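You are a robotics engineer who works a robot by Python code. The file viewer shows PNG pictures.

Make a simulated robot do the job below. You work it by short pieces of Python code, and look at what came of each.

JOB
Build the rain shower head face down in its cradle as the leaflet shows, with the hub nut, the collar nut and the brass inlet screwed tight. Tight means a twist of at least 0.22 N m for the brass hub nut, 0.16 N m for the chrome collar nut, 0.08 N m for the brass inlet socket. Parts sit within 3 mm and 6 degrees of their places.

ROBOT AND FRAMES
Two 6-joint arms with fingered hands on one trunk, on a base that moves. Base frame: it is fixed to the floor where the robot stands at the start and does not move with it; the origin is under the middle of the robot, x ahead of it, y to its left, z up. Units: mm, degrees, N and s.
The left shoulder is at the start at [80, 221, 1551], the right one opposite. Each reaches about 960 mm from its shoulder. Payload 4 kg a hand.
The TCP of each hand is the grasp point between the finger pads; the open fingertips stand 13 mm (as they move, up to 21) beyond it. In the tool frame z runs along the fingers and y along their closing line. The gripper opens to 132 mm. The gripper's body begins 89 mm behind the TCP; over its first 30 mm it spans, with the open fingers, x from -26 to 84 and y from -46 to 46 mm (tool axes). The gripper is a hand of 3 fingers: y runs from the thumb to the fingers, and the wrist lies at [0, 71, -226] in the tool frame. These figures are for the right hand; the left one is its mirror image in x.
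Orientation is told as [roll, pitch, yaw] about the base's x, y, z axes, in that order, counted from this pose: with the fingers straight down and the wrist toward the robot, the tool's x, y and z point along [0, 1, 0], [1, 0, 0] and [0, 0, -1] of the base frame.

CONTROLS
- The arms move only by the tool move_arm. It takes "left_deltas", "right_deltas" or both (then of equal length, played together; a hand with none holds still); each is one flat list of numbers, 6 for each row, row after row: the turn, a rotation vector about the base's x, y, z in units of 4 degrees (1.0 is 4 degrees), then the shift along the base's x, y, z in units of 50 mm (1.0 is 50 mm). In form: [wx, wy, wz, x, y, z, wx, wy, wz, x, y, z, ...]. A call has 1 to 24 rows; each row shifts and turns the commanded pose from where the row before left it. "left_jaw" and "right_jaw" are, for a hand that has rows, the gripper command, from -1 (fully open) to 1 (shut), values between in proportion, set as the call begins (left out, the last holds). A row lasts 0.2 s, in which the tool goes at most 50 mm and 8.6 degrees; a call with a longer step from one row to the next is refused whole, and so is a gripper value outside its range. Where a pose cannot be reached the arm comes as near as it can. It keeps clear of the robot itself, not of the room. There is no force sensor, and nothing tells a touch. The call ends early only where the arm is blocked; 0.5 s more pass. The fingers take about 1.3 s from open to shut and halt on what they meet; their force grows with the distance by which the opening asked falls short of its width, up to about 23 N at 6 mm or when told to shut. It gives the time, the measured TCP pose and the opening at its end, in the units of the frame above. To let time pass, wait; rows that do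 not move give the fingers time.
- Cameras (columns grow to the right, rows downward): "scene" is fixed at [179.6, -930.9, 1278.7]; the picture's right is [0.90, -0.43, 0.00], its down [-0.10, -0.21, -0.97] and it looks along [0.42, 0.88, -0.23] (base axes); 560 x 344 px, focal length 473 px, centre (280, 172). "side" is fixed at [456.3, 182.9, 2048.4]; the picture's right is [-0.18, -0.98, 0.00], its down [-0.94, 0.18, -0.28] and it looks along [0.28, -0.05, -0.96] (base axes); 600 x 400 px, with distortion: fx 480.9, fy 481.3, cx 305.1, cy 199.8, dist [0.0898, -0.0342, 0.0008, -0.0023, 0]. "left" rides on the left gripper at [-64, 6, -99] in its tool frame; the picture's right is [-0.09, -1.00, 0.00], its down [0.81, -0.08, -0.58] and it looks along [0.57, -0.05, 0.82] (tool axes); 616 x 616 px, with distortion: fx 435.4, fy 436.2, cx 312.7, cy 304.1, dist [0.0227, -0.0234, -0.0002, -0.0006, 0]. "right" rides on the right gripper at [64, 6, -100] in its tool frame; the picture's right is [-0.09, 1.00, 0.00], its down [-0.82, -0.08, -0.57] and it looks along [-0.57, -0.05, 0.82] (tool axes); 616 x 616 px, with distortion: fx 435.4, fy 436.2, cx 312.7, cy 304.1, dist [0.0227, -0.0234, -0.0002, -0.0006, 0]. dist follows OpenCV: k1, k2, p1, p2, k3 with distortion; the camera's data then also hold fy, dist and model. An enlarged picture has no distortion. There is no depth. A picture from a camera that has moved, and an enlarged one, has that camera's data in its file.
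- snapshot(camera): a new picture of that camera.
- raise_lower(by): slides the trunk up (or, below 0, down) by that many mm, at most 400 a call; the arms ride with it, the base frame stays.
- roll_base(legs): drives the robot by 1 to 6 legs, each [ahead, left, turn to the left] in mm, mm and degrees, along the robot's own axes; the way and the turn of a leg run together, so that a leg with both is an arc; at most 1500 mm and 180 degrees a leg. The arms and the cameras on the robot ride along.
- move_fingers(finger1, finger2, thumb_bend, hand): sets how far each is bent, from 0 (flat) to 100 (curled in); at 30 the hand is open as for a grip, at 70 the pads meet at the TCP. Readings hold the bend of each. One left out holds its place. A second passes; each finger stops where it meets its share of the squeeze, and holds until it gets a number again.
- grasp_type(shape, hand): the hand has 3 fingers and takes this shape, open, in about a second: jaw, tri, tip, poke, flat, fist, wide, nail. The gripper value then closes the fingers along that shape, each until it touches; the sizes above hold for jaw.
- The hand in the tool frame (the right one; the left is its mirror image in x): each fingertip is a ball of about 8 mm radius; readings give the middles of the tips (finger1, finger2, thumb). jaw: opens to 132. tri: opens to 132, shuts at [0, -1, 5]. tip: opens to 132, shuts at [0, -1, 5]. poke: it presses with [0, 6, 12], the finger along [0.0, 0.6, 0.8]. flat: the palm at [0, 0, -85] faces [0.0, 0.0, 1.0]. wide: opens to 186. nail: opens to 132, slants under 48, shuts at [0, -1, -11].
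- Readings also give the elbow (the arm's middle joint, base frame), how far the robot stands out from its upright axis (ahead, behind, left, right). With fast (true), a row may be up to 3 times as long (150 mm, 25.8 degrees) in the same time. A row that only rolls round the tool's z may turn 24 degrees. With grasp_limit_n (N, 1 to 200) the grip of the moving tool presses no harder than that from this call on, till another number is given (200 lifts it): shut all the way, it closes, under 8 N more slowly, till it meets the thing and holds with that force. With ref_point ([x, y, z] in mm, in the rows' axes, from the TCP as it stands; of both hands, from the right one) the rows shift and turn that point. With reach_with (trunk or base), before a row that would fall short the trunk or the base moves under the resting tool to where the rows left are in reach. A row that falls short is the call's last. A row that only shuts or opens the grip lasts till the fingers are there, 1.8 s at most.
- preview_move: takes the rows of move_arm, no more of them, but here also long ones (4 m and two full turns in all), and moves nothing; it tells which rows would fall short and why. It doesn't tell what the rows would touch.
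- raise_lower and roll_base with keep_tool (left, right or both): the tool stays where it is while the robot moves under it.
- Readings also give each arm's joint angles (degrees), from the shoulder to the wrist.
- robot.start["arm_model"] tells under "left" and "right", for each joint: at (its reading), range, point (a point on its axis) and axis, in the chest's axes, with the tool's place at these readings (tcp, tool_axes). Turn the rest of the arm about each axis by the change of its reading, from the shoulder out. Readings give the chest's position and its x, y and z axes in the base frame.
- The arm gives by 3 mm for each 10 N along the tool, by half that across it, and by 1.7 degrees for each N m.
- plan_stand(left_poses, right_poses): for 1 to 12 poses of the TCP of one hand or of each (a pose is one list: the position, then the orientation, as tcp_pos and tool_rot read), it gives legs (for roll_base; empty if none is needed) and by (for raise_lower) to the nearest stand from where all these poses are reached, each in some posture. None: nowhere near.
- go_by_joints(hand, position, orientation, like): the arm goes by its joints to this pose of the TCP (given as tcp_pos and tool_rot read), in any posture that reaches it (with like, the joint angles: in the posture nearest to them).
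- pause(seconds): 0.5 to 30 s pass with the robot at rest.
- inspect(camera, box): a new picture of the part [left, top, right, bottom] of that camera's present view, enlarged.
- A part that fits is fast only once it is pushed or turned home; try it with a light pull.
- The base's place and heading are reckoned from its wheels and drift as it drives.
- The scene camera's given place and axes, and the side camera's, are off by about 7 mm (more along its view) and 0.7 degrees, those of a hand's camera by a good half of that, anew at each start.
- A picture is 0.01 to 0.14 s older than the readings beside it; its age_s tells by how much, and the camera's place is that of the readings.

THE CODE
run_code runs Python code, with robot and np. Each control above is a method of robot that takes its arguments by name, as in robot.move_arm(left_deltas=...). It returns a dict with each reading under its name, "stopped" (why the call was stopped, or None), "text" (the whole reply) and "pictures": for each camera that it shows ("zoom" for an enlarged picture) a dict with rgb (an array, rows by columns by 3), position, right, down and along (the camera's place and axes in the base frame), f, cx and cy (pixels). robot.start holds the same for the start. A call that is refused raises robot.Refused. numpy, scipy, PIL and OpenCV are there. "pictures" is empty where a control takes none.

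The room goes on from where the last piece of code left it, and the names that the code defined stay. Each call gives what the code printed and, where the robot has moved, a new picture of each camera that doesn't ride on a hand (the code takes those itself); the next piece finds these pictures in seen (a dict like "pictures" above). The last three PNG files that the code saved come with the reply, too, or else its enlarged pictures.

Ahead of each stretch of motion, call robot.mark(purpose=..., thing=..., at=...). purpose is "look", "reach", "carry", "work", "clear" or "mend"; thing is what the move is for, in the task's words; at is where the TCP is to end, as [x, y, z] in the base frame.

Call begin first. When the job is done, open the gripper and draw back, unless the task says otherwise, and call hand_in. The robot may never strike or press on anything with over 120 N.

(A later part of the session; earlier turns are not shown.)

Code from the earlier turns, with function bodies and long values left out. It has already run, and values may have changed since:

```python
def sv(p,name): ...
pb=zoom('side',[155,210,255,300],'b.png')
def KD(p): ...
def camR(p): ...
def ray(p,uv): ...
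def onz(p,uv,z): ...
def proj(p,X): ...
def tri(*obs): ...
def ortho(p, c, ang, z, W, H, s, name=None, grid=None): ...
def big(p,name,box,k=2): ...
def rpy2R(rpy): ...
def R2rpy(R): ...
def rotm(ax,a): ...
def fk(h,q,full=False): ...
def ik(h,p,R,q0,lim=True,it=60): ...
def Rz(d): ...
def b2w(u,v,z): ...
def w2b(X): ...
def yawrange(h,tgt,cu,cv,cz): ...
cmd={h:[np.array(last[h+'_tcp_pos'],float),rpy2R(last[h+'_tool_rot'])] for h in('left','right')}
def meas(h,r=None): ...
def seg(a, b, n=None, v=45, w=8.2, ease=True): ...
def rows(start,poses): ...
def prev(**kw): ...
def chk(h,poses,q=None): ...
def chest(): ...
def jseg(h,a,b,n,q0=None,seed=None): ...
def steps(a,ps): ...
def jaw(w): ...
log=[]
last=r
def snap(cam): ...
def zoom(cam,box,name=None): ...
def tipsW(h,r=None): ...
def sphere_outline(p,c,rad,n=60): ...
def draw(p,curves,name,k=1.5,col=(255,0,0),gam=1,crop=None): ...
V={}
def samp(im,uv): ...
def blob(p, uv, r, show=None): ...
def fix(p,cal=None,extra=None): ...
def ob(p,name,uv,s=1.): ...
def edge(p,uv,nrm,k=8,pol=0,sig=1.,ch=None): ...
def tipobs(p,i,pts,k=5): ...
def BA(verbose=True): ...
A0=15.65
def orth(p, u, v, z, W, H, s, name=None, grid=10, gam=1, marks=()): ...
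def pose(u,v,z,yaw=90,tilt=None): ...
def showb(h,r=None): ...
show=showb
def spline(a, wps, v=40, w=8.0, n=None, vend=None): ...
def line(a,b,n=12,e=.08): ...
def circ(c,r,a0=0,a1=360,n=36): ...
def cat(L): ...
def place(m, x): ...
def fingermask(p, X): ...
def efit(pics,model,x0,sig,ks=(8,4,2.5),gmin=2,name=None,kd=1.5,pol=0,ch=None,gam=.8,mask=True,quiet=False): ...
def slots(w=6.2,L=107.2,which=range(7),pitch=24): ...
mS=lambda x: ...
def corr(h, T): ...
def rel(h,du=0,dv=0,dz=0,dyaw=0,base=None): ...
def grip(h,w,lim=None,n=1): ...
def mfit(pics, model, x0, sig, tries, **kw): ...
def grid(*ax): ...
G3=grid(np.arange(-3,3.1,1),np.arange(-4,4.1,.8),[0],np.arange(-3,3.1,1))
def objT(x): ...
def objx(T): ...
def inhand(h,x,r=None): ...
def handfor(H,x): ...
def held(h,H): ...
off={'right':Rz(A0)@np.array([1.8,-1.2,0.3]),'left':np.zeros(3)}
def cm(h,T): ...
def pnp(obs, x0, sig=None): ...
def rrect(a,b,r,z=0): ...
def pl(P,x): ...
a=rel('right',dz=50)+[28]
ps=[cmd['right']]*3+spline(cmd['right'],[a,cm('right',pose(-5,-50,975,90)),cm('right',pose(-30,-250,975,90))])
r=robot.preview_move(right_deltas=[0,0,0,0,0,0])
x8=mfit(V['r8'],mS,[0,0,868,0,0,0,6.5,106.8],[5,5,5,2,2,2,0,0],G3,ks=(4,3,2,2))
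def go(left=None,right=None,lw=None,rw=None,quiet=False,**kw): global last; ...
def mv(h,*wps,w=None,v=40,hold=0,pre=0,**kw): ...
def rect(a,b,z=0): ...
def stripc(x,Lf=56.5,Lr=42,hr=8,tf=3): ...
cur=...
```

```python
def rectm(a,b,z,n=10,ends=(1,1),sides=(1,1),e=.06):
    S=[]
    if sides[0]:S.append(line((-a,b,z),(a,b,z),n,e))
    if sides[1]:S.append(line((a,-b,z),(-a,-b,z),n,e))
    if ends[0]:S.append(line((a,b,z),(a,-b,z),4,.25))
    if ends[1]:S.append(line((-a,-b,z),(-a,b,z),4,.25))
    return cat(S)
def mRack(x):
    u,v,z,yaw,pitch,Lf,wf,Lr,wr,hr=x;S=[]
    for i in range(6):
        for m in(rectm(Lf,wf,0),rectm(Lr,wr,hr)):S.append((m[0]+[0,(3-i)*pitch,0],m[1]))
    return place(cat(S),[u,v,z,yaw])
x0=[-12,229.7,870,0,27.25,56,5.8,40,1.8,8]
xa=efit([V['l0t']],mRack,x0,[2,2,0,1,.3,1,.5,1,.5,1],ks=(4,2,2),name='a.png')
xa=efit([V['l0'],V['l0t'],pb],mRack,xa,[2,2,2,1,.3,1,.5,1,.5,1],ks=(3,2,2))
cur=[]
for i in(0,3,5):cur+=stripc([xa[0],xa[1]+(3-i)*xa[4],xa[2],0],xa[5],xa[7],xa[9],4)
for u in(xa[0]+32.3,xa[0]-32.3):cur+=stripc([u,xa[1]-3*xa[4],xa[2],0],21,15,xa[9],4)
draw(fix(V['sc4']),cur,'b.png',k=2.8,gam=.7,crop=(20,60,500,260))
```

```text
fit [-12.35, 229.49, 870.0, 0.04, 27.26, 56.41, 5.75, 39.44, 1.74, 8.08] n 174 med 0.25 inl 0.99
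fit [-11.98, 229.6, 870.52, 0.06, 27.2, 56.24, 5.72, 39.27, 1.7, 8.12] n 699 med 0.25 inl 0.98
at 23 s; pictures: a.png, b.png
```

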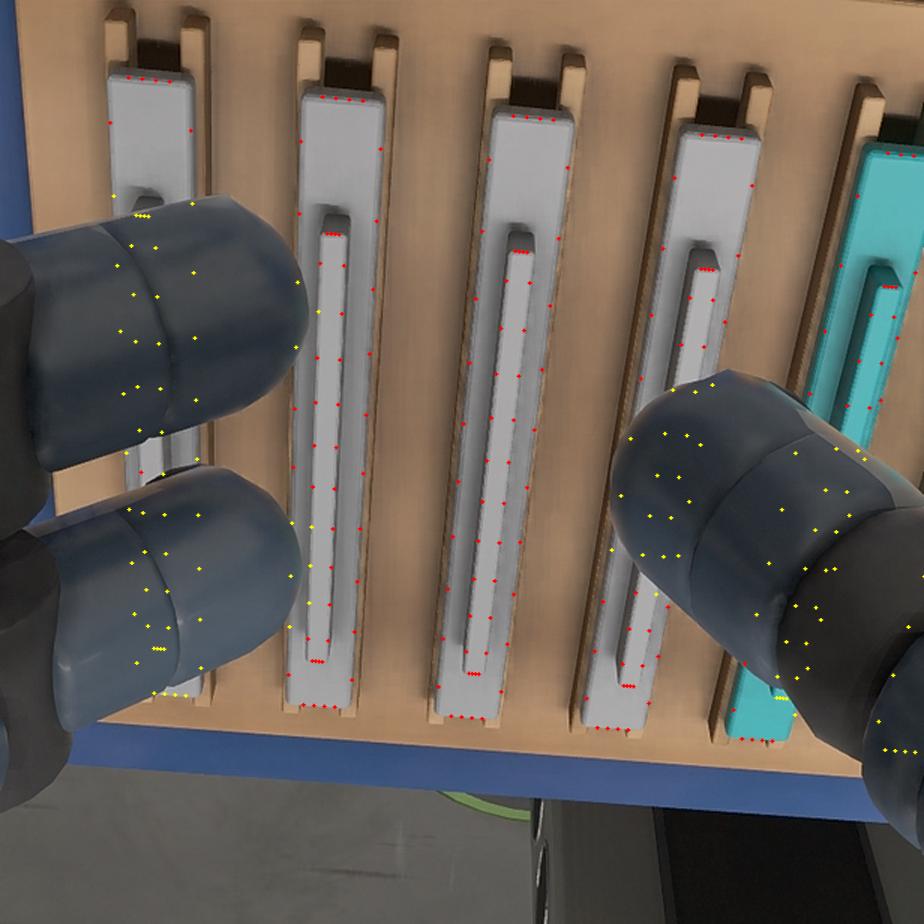

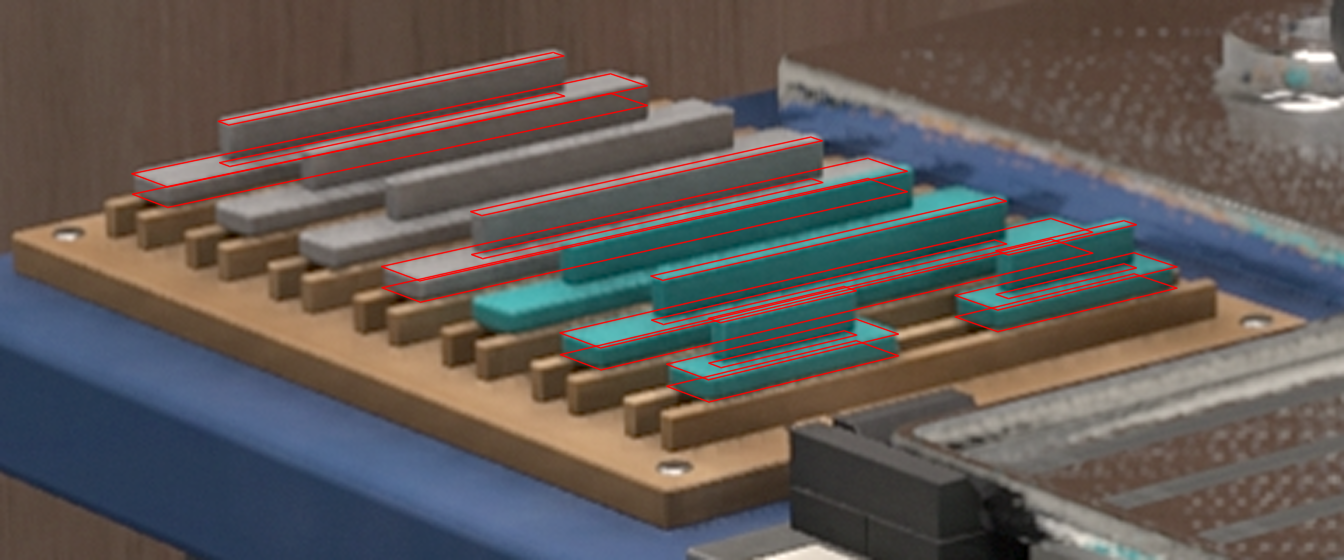

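```python
off['left']=np.zeros(3)
PR=spline(cmd['right'],[cm('right',pose(0,-8,945,95)),cm('right',pose(-10,-80,962,100)),cm('right',pose(-30,-250,975,90))])
PL=spline(cmd['left'],[pose(-12,311.2,925,90),pose(-12,311.2,900,90)+[20]],v=22)
print(chk('right',PR),chk('left',PL))
robot.mark(purpose='reach',thing='grey nozzle strip',at=list(b2w(-12,311.2,882)))
go(left=PL,right=PR,lw=11)
V['l1']=snap('left');V['r9']=snap('right');sv(V['r9'],'b.png')
xa1=mfit(V['l1'],mRack,xa,[4,4,4,1,0,0,0,0,0,0],G3,ks=(4,2,2),name='a.png')
```

```text
([0.0, 0.0, 0.0, 0.0, 0.0, 0.0, 0.0, 0.0, 0.0, 0.0], array([  2.4,  -6.1,   0. , 106.9, -40.4, -97.1, -98.4])) ([0.0, 0.0, 0.0, 0.0, 0.0, 0.0, 0.0], array([ 16.3,  -0. ,   0. ,  88. ,  38.6, -99.2,  75.6]))
t=25.2 left bench [-11.9 310.6 901.5] rpy [0.1, -0.3, 90.05] w 10.8 cmd-meas [-0.1  0.6 -1.5] [-0.3, -0.1, -0.05] stop None
   tips [[-11.7, 12.7, 5.0], [12.0, 13.2, 5.3], [0.0, -14.9, 3.6]] q [16.3, -0.7, 0.0, 89.3, 38.3, -99.5, 75.9] chest [335.6, 101.4, 1551.3]
t=25.2 right bench [ -30.4 -251.1  975. ] rpy [-0.2, -0.2, 90.75] w 45.4 cmd-meas [ 1.6 -0.1 -0.4] [-0.2, 0.2, -0.75] stop None
   tips [[13.0, 29.5, 4.6], [-11.2, 30.2, 5.1], [-0.5, -30.9, 4.7]] q [2.5, -7.0, 0.0, 107.9, -40.0, -96.5, -98.7] chest [335.6, 101.4, 1551.3]
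fit [-11.02, 227.73, 870.72, 0.01, 27.2, 56.24, 5.72, 39.27, 1.7, 8.12] n 178 med 0.49 inl 0.87
at 25 s; pictures: scene, side, b.png, a.png
```

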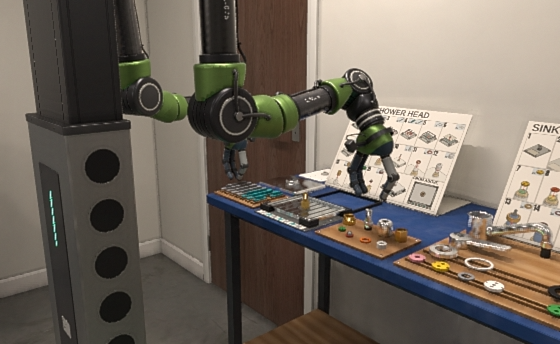

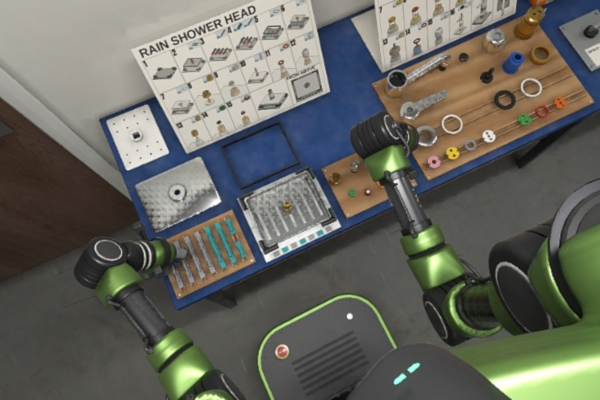

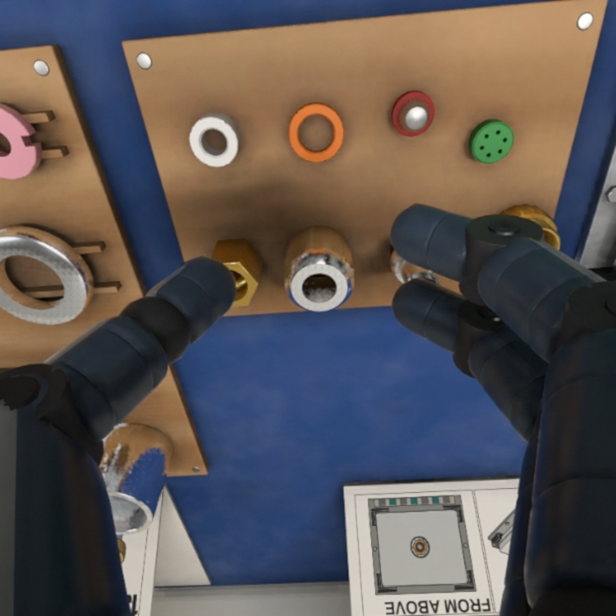

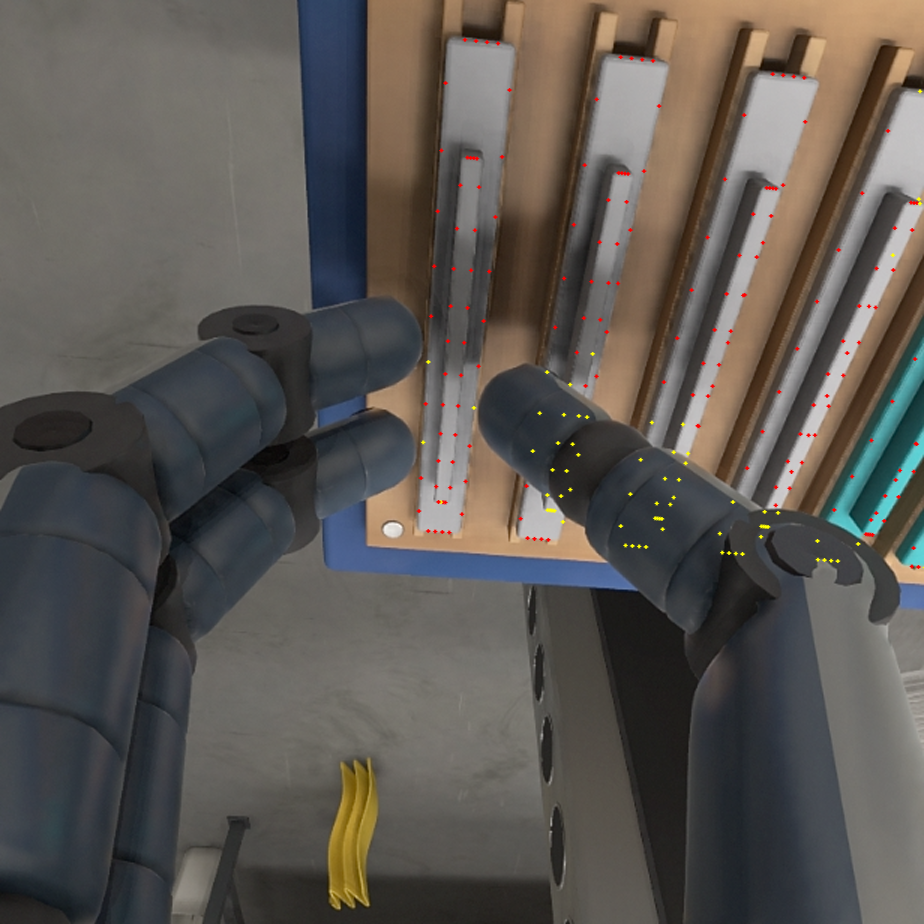

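```python
mv('left',corr('left',pose(-11,310.0,882.5,90))+[12])
V['l2']=snap('left')
xa2=mfit(V['l2'],mRack,xa1,[4,4,4,1,0,0,0,0,0,0],G3,ks=(4,2,2))
grip('left',0,lim=10)
V['l3']=snap('left');sv(V['l3'],'a.png')
V['sc5']=zoom('scene',[205,155,298,212]);big(V['sc5'],'b.png',(0,0,400,344),3)
```

```text
t=26.1 left bench [-10.4 309.3 883.6] rpy [-0.3, 0.0, 89.95] w 10.8 cmd-meas [-0.7  1.3 -2.6] [-0.3, 0.2, -0.0] stop None
   tips [[-11.7, 12.7, 5.0], [12.0, 13.2, 5.3], [0.0, -14.9, 3.6]] q [16.3, -0.1, 0.0, 85.4, 38.4, -96.8, 73.6] chest [335.6, 101.6, 1551.3]
fit [-11.31, 227.34, 871.26, -0.02, 27.2, 56.24, 5.72, 39.27, 1.7, 8.12] n 148 med 0.48 inl 0.81
t=27.2 left bench [-12.  309.4 882.7] rpy [-0.3, 0.0, 89.95] w 1.6 cmd-meas [ 0.9  1.2 -1.7] [-0.3, 0.2, -0.0] stop None
   tips [[-12.4, 8.6, 4.9], [11.7, 8.5, 5.2], [0.3, -7.5, 2.7]] q [16.4, -0.2, 0.0, 85.5, 38.4, -96.8, 73.6] chest [335.5, 101.5, 1551.3]
at 27 s; pictures: scene, side, a.png, b.png
```

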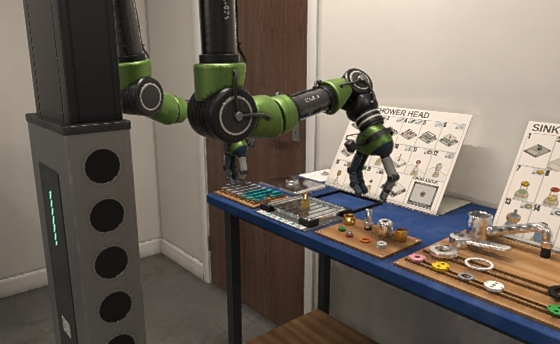

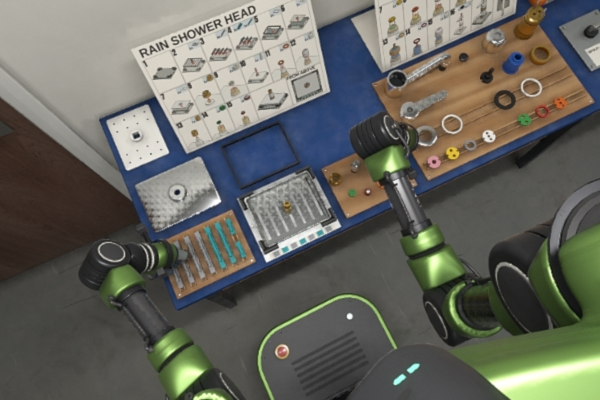

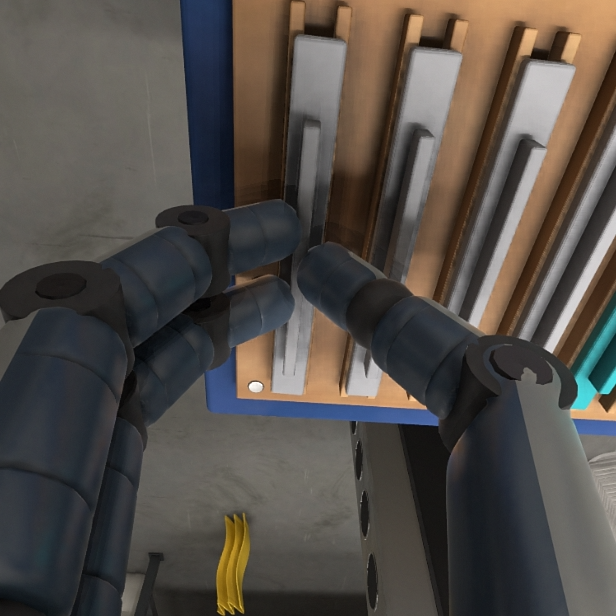

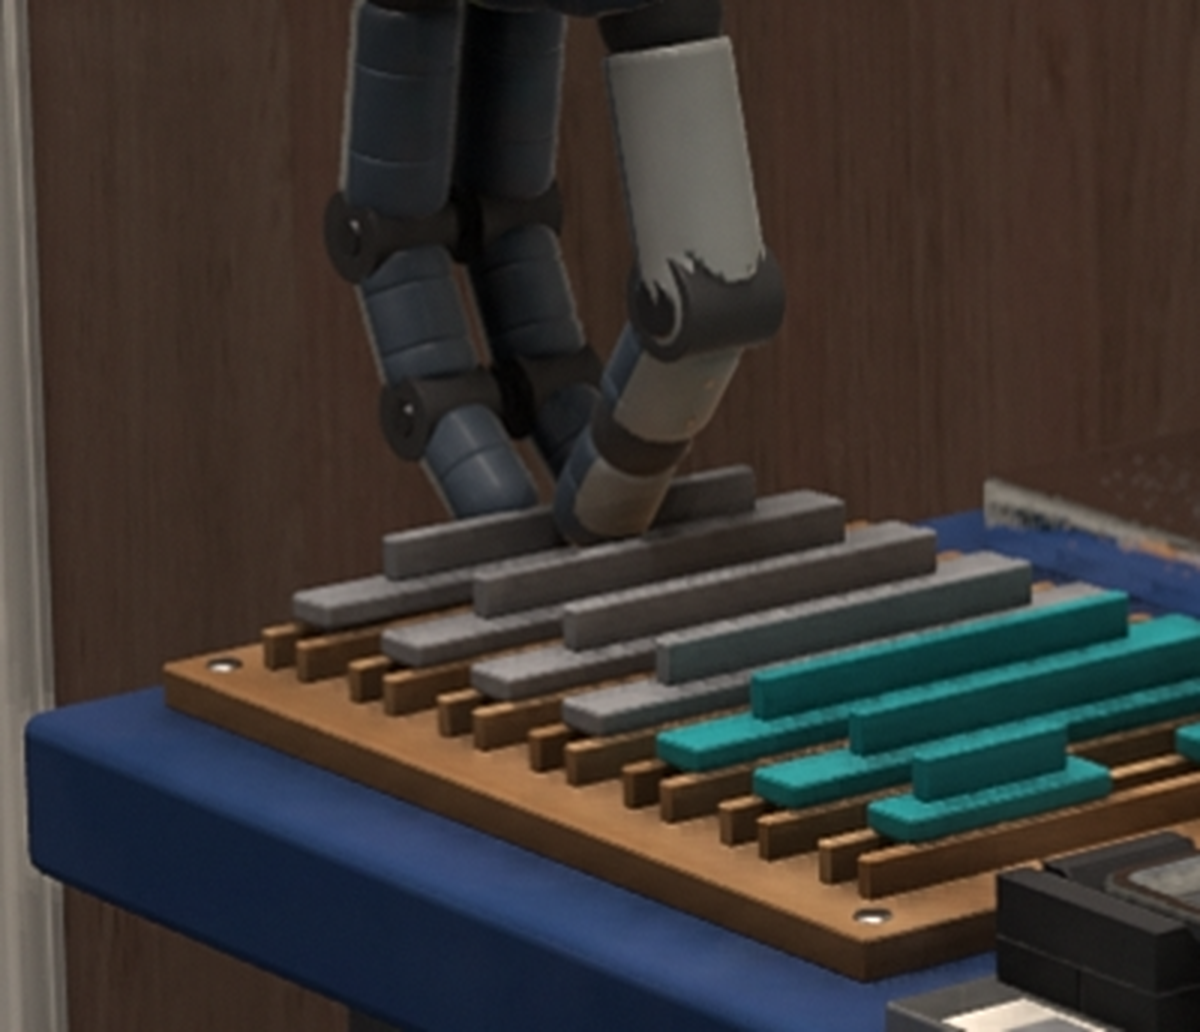

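```python
def stripm(long=True,which='all'):
    Lf,Lr=(56.24,39.27) if long else (21,14.7)
    n=14 if long else 8
    return cat([rectm(Lf,5.72,0,n),rectm(Lr,1.7,8.12,n)])
SL,SS=stripm(True),stripm(False)
mL=lambda x:place(SL,x);mSh=lambda x:place(SS,x)
V['l3z']=zoom('left',[115,20,495,400]);V['l3zz']=zoom('left',[240,180,360,330],'b.png')
x=mfit(V['l3z'],mL,[-12,309.3,870.5,0,0,0],[3,3,2,1,5,2],grid(np.arange(-2,2.1,1),np.arange(-2,2.1,.5)),ks=(4,3,2),name='a.png')
print(inhand('left',x)[0])
```

```text
fit [-8.79, 308.81, 875.16, -0.63, -2.33, -1.81] n 50 med 0.4 inl 0.86
[-3.2 -0.6  7.6]
at 27 s; pictures: b.png, a.png
```

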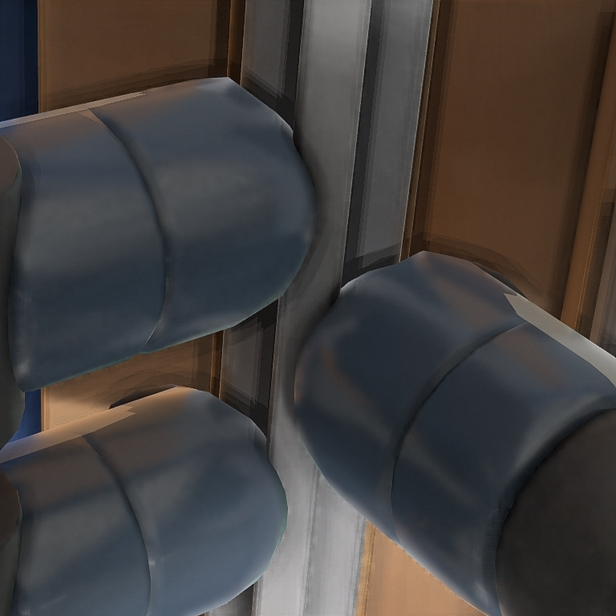

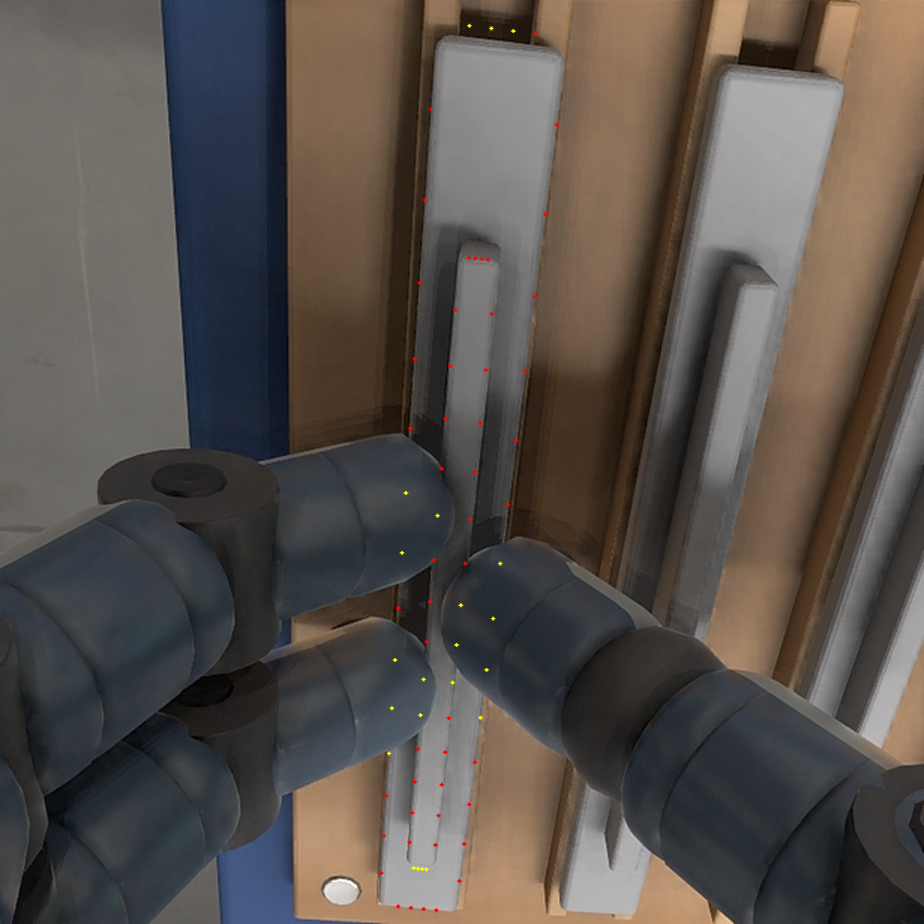

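```python
p=fix(V['sc5']);cur=[sphere_outline(p,c,8) for c in tipsW('left')]+stripc([-12,311.2,870.5,0],56.24,39.27,8.12,4)
draw(p,cur,'a.png',k=6,gam=.6,crop=(90,90,290,220));draw(p,[],'b.png',k=6,gam=.6,crop=(90,90,290,220))
p=fix(V['l3zz']);draw(p,[sphere_outline(p,c,8) for c in tipsW('left')],'c.png',k=1.3)
xa3=mfit(V['l3'],mRack,xa1,[4,4,4,1,0,0,0,0,0,0],G3,ks=(4,2,2))
```

```text
fit [-10.42, 227.1, 870.21, -0.18, 27.2, 56.24, 5.72, 39.27, 1.7, 8.12] n 146 med 0.52 inl 0.75
at 27 s; pictures: a.png, b.png, c.png
```

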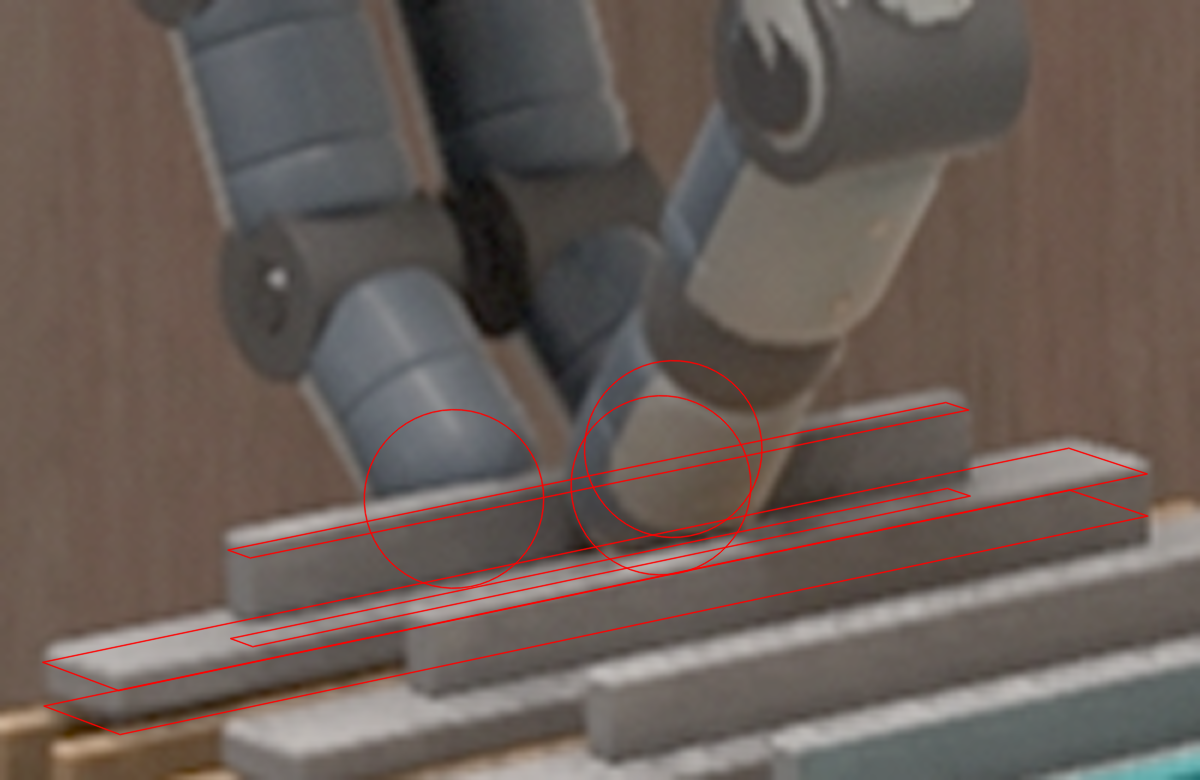

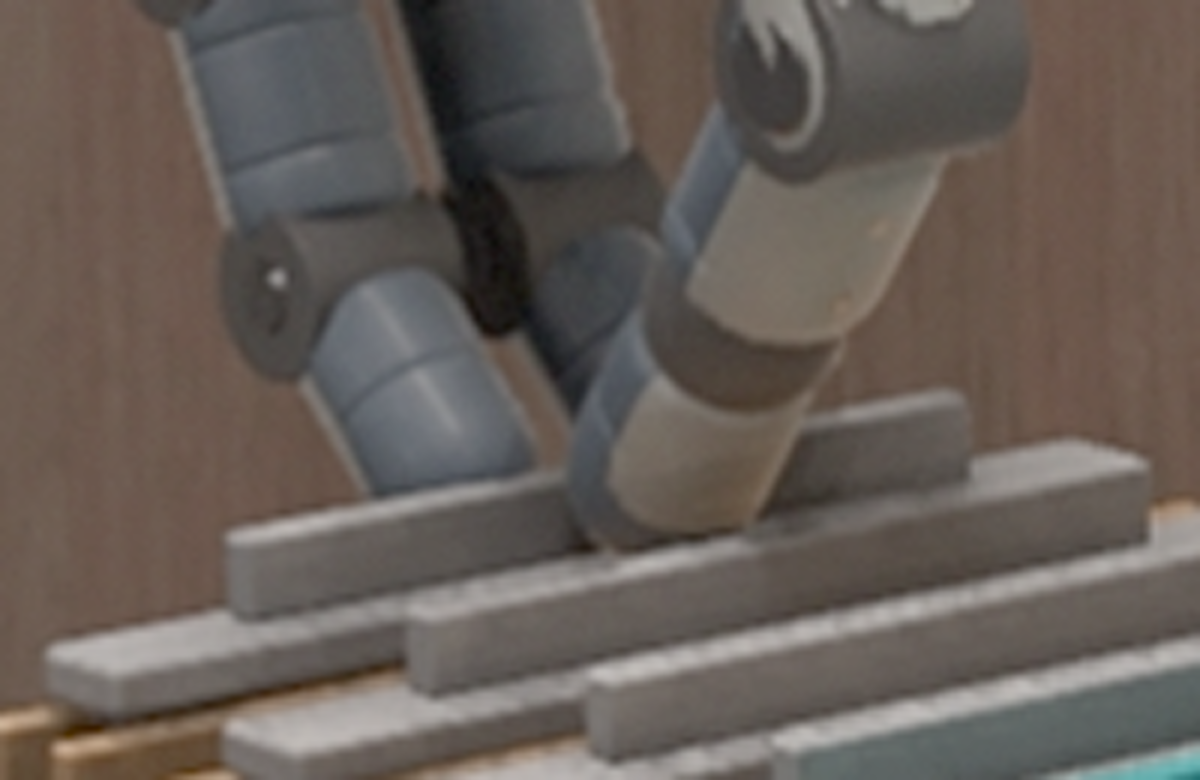

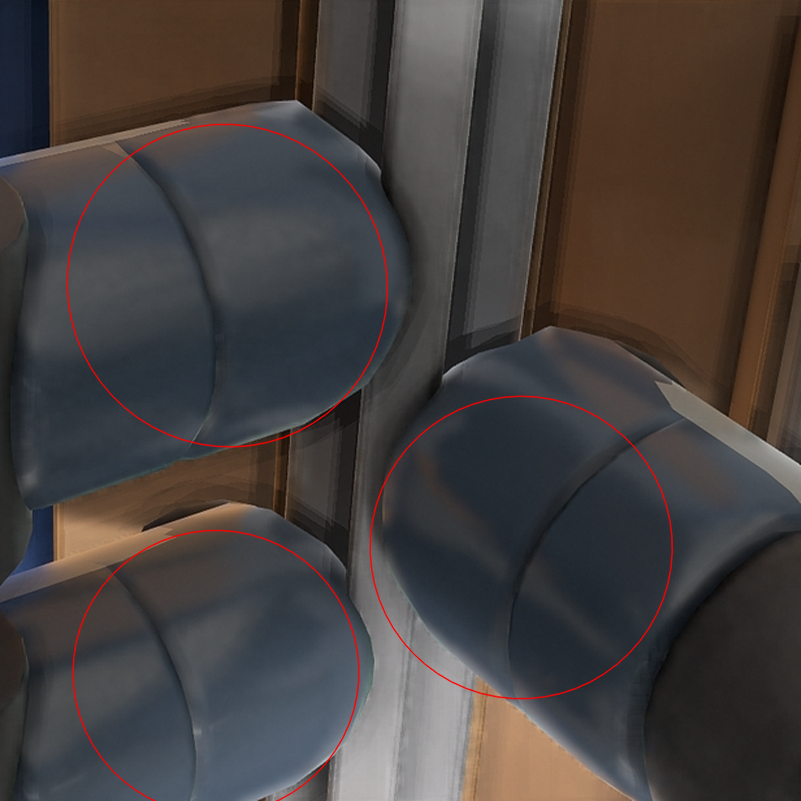

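```python
off['left']=Rz(A0)@np.array([0,1.,-1.8])
robot.mark(purpose='carry',thing='grey nozzle strip',at=list(b2w(0,72,884)))
mv('left',rel('left',dz=14)+[14],rel('left',dz=30,dv=-10)+[30],cm('left',pose(0,82,912,90)),cm('left',pose(0,72,897,90))+[15],v=45)
V['l4']=snap('left');V['l4z']=zoom('left',[115,20,495,400]);sv(V['l4'],'b.png')
xs=mfit(V['l4z'],mL,[0,72,885,0,0,0],[3,3,2,1,5,2],grid(np.arange(-3,3.1,1),np.arange(-2,2.1,.5),[-2,0,2],[-1,0,1]),ks=(4,3,2),name='a.png')
print(inhand('left',xs)[0])
V['sc6']=zoom('scene',[235,170,328,227]);big(V['sc6'],'c.png',(0,0,560,344),2)
```

```text
t=29.5 left bench [ -0.4  71.3 895.7] rpy [0.0, -0.2, 90.05] w 1.7 cmd-meas [ 0.4  1.7 -0.5] [-0.2, -0.0, -0.05] stop None
   tips [[-12.4, 8.6, 4.9], [11.7, 8.5, 5.2], [0.3, -7.5, 2.7]] q [-19.9, 2.3, 0.0, 85.1, 38.5, -75.7, 103.3] chest [335.7, 100.9, 1551.3]
fit [0.99, 71.31, 885.84, -0.71, -2.1, 2.16] n 54 med 0.51 inl 0.78
[-1.4 -0.1  9.9]
at 30 s; pictures: scene, side, b.png, a.png, c.png
```

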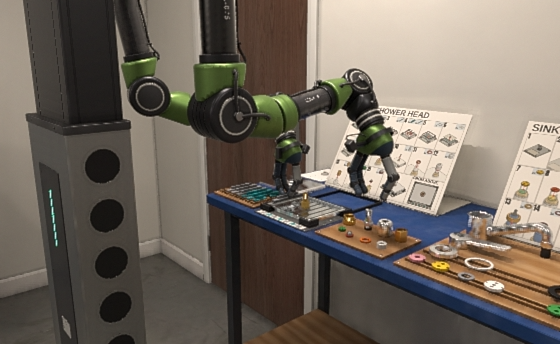

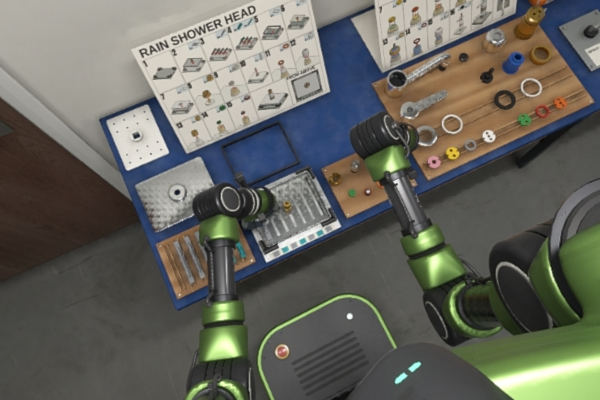

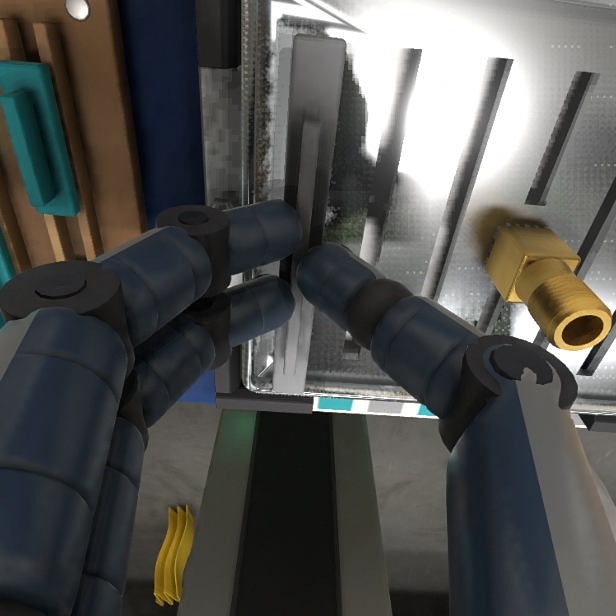

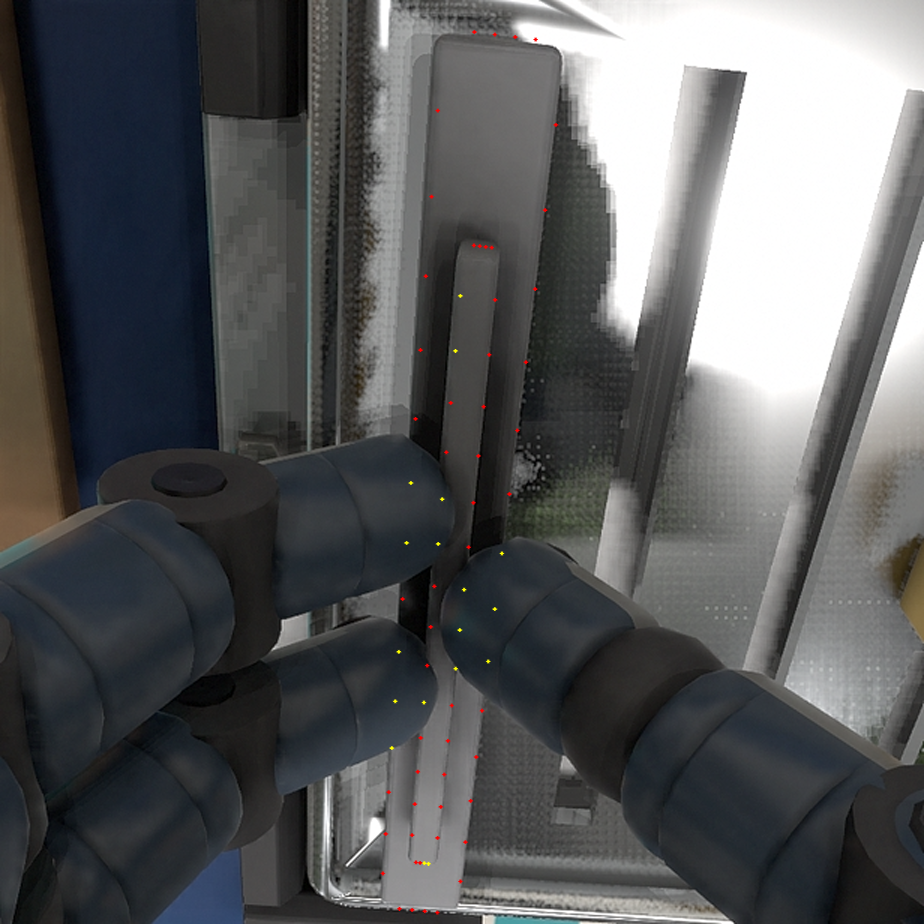

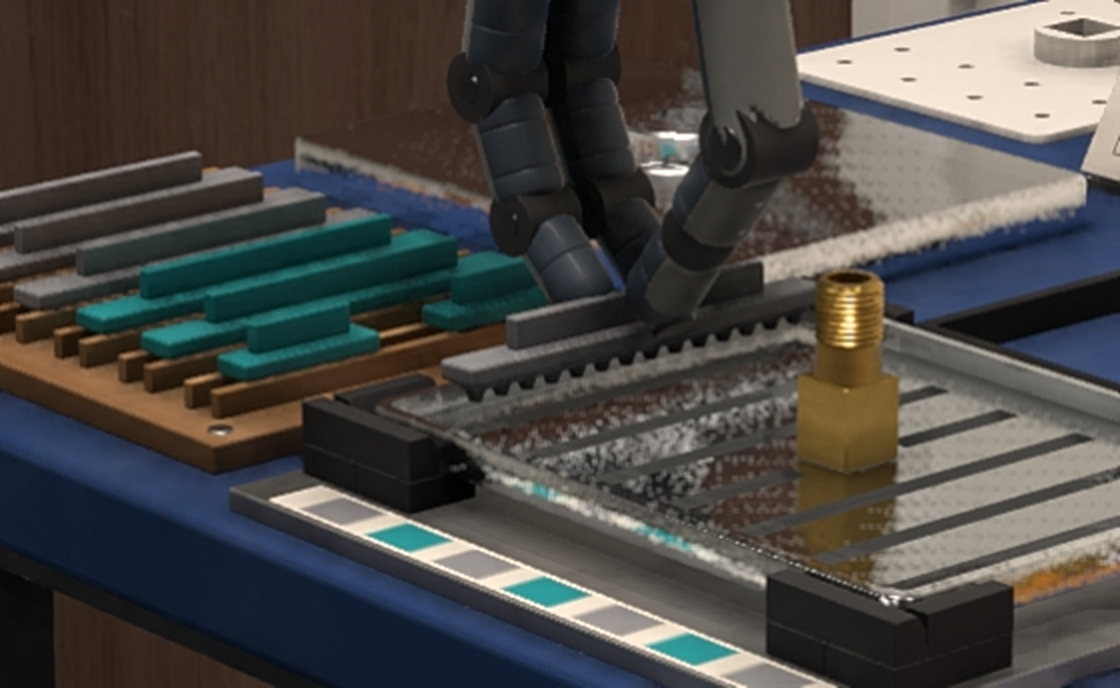

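```python
ZF=868.
def platem(which=range(7),zp=43.):
    return cat([slots(6.5,106.8,which),circ((0,0,zp),7,n=24),circ((0,0,zp),4.9,n=18)])
def mP(x): return place(platem(zp=x[6]),x[:6])
x=efit([V['r8']],mP,list(x8[:6])+[43],[3,3,3,1,1,1,2],ks=(3,2,2))
x=efit([V['r1']],mP,[161.54,-252.01,855.61,0.2,0.16,-0.44,43],[3,3,3,1,1,1,2],ks=(3,2,2))
PM=platem(range(1,7),x[6]);mP=lambda x:place(PM,x)
xl=mfit(V['l4'],mP,[0,0,868,0,0,0],[3,3,3,1,.5,.5],G3,ks=(4,2,2),name='a.png')
xsc=efit(V['sc3'],lambda x:place(platem(range(7),43),x),[0,0,868,0,0,0],[1,1,1,0,0,0],ks=(2,2),name='b.png',kd=2)
```

```text
fit [-2.93, -1.35, 869.33, 0.07, -0.2, -0.26, 42.95] n 215 med 0.26 inl 0.82
fit [161.61, -251.98, 855.56, 0.2, 0.06, -0.29, 43.1] n 216 med 0.24 inl 0.92
fit [1.88, 0.19, 870.1, -0.14, 0.38, 0.02] n 126 med 0.37 inl 0.87
fit [-7.81, -7.81, 872.27, 0.0, 0.0, 0.0] n 273 med 0.55 inl 0.73
at 30 s; pictures: a.png, b.png
```

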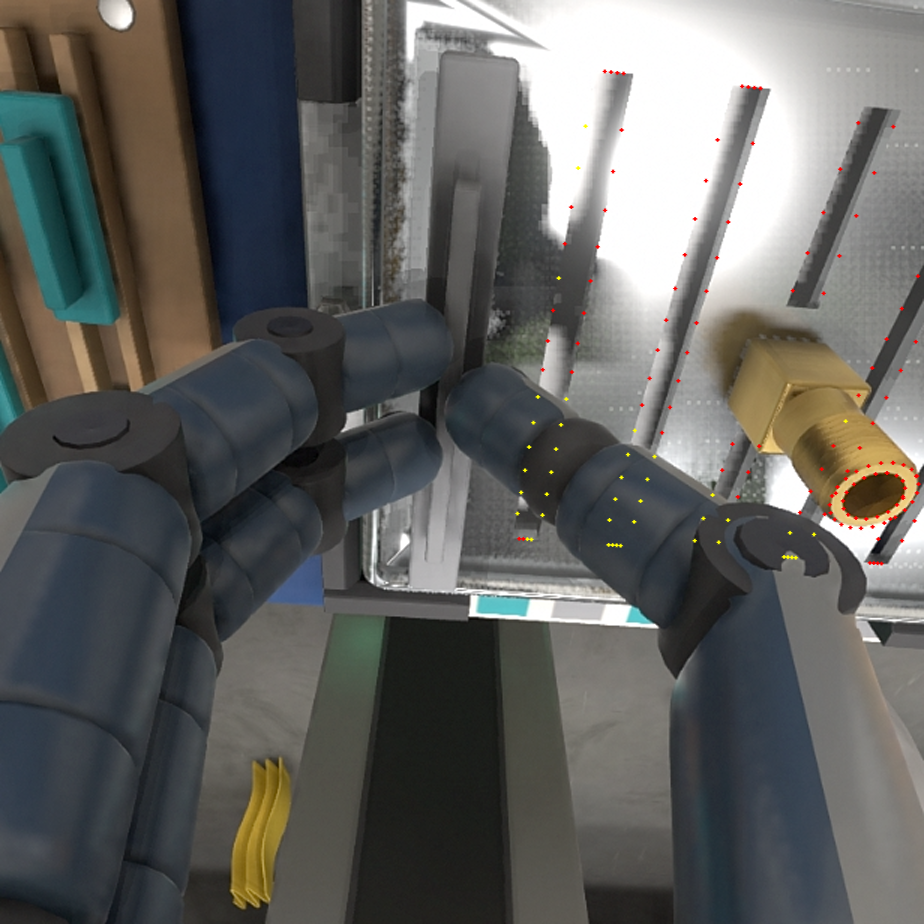

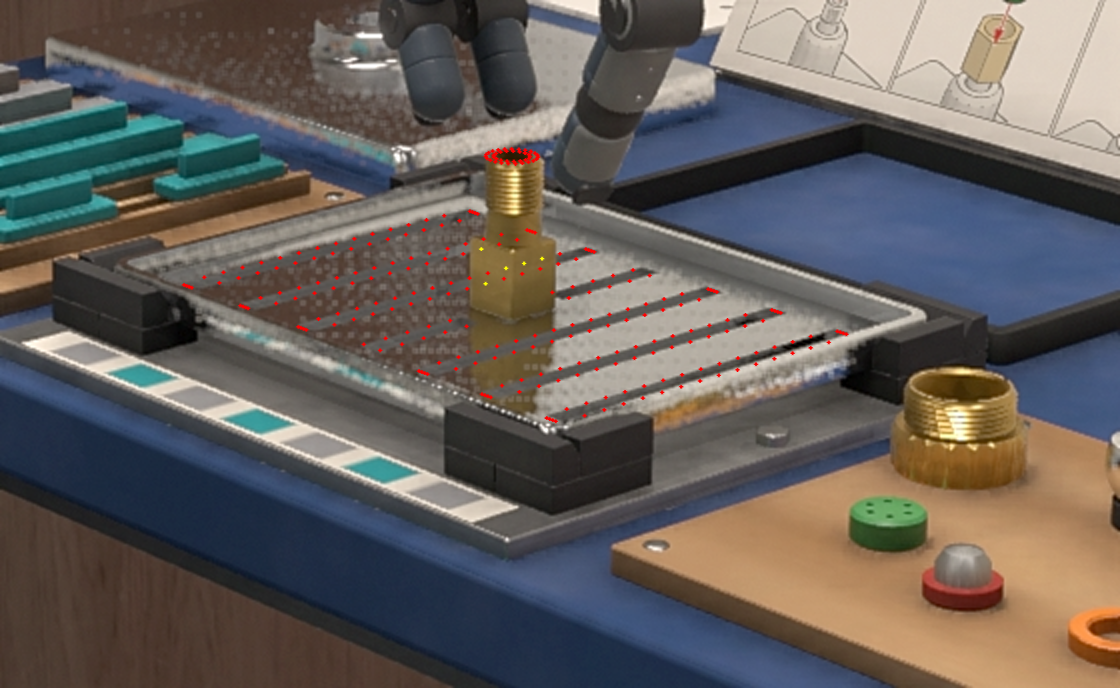

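```python
ZF=868.8;XP=[0,-.2,ZF,0,0,0]
_fix=fix
def fix(p,cal=None,extra=None): return p if p.get('fixed') else _fix(p,cal,extra)
def anchor(p,x,xc=None):
    q=fix(p);q=dict(q);A=objT(x[:6]);B=objT(XP if xc is None else xc);R=B[1]@A[1].T
    q['position']=B[0]+R@(q['position']-A[0]);q['right'],q['down'],q['along']=camR(q)@R.T;q['fixed']=True;return q
def anchT(T,x,xc=None):
    A=objT(x[:6]);B=objT(XP if xc is None else xc);R=B[1]@A[1].T;return [B[0]+R@(T[0]-A[0]),R@T[1]]
pa_=anchor(V['l4z'],xl)
xs=pnp([(pa_,m,np.array(uv)/1.5) for m,uv in[((56.24,0,0),(498,46)),((39.27,0,8.12),(478,258)),((-39.27,0,8.12),(422,865)),((-56.24,0,0),(421,908))]]+[(V['sc6'],m,np.array(uv)/2) for m,uv in[((-39.27,0,8.12),(511,317)),((39.27,0,8.12),(758,264)),((-56.24,0,0),(457,364))]],[0,72,885,0,0,0],[5,5,5,2,2,3])
xs=efit([pa_,V['sc6']],mL,xs,[1,1,1,1,3,1],ks=(3,2,2),name='a.png',kd=1.3)
```

```text
pnp [-1.68, 71.09, 884.84, -0.14, -2.02, 0.71] rms 1.07
fit [-1.05, 71.04, 885.08, -0.55, -2.47, 0.46] n 115 med 0.74 inl 0.64
at 30 s; pictures: a.png
```

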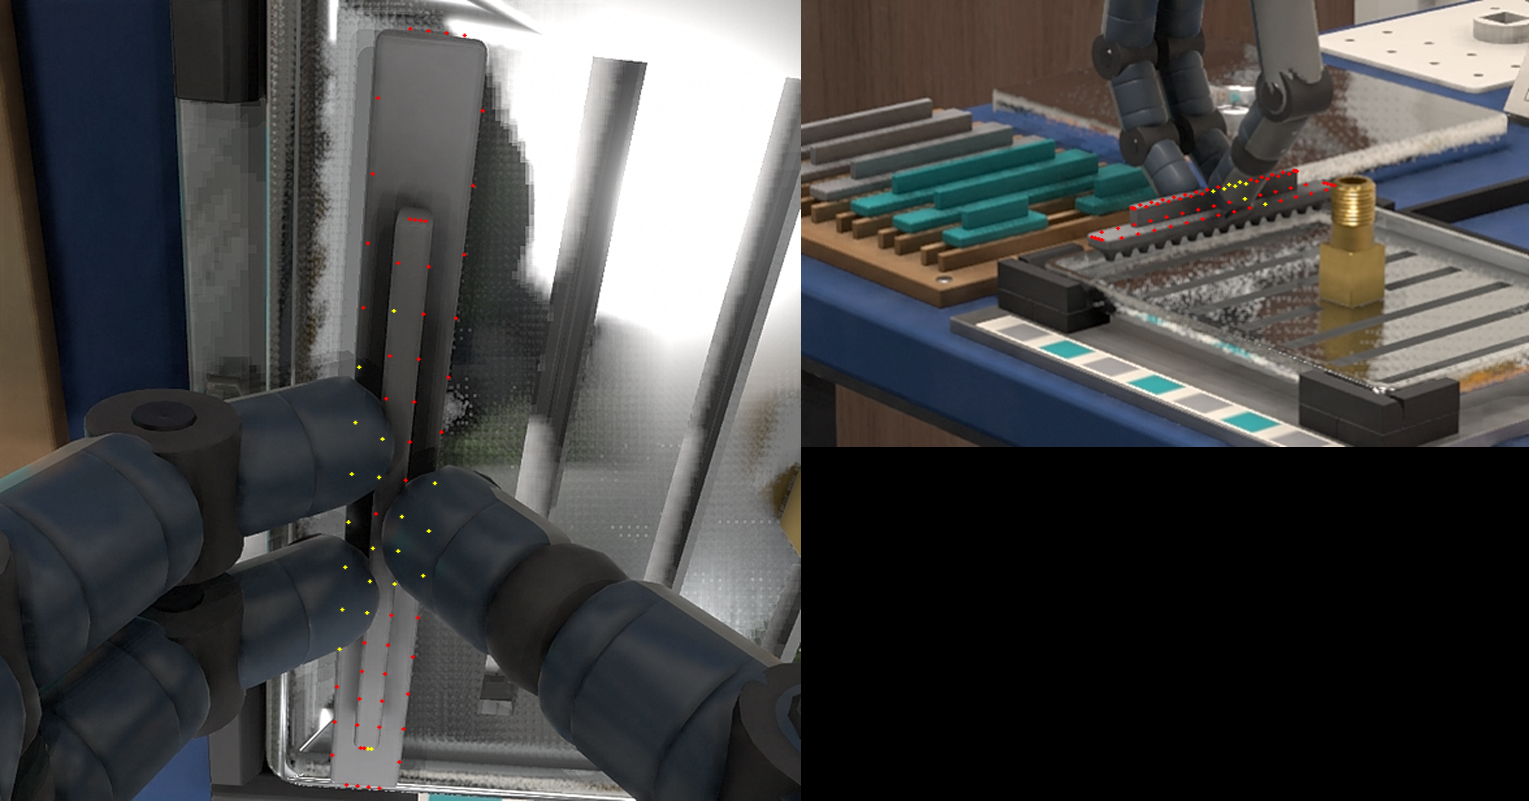

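```python
def moveobj(h,x_from,x_to,base=None):
    # command pose that carries the held thing from x_from to x_to (same frame)
    A=objT(x_from);B=objT(x_to);R=B[1]@A[1].T;b=base or cmd[h];return [B[0]+R@(b[0]-A[0]),R@b[1]]
xs0=[-1.4,71.07,885,-.35,-2,.5]
mv('left',moveobj('left',xs0,[0,72,881,0,-2,0])+[5],moveobj('left',xs0,[0,72,873.5,0,-2,0])+[5])
V['l5']=snap('left');V['l5z']=zoom('left',[115,10,495,390],'a.png')
xl=mfit(V['l5'],mP,[1.5,0,869.5,0,0,0],[3,3,3,1,.5,.5],G3,ks=(4,2,2))
V['sc6']=zoom('scene',[235,170,328,227]);big(V['sc6'],'c.png',(0,0,560,344),2)
draw(anchor(V['l5z'],xl),stripc([0,71.8,ZF+4,0],56.24,39.27,8.12,4),'a.png',gam=.7)
draw(fix(V['sc6']),stripc([0,71.8,ZF+4,0],56.24,39.27,8.12,4),'c.png',gam=.7,k=3.5,crop=(180,100,480,280))
```

```text
t=30.8 left bench [  1.9  72.9 886.3] rpy [-0.6, -0.2, 90.35] w 1.7 cmd-meas [-0.6  1.1 -2.6] [-0.2, 0.11, 0.01] stop None
   tips [[-12.4, 8.6, 4.9], [11.7, 8.5, 5.2], [0.3, -7.5, 2.7]] q [-19.8, 2.4, 0.0, 83.1, 38.6, -73.7, 102.0] chest [336.1, 100.8, 1549.7]
fit [2.48, -0.04, 868.86, -0.32, 0.6, 0.1] n 95 med 0.46 inl 0.79
at 31 s; pictures: scene, side, a.png, c.png
```

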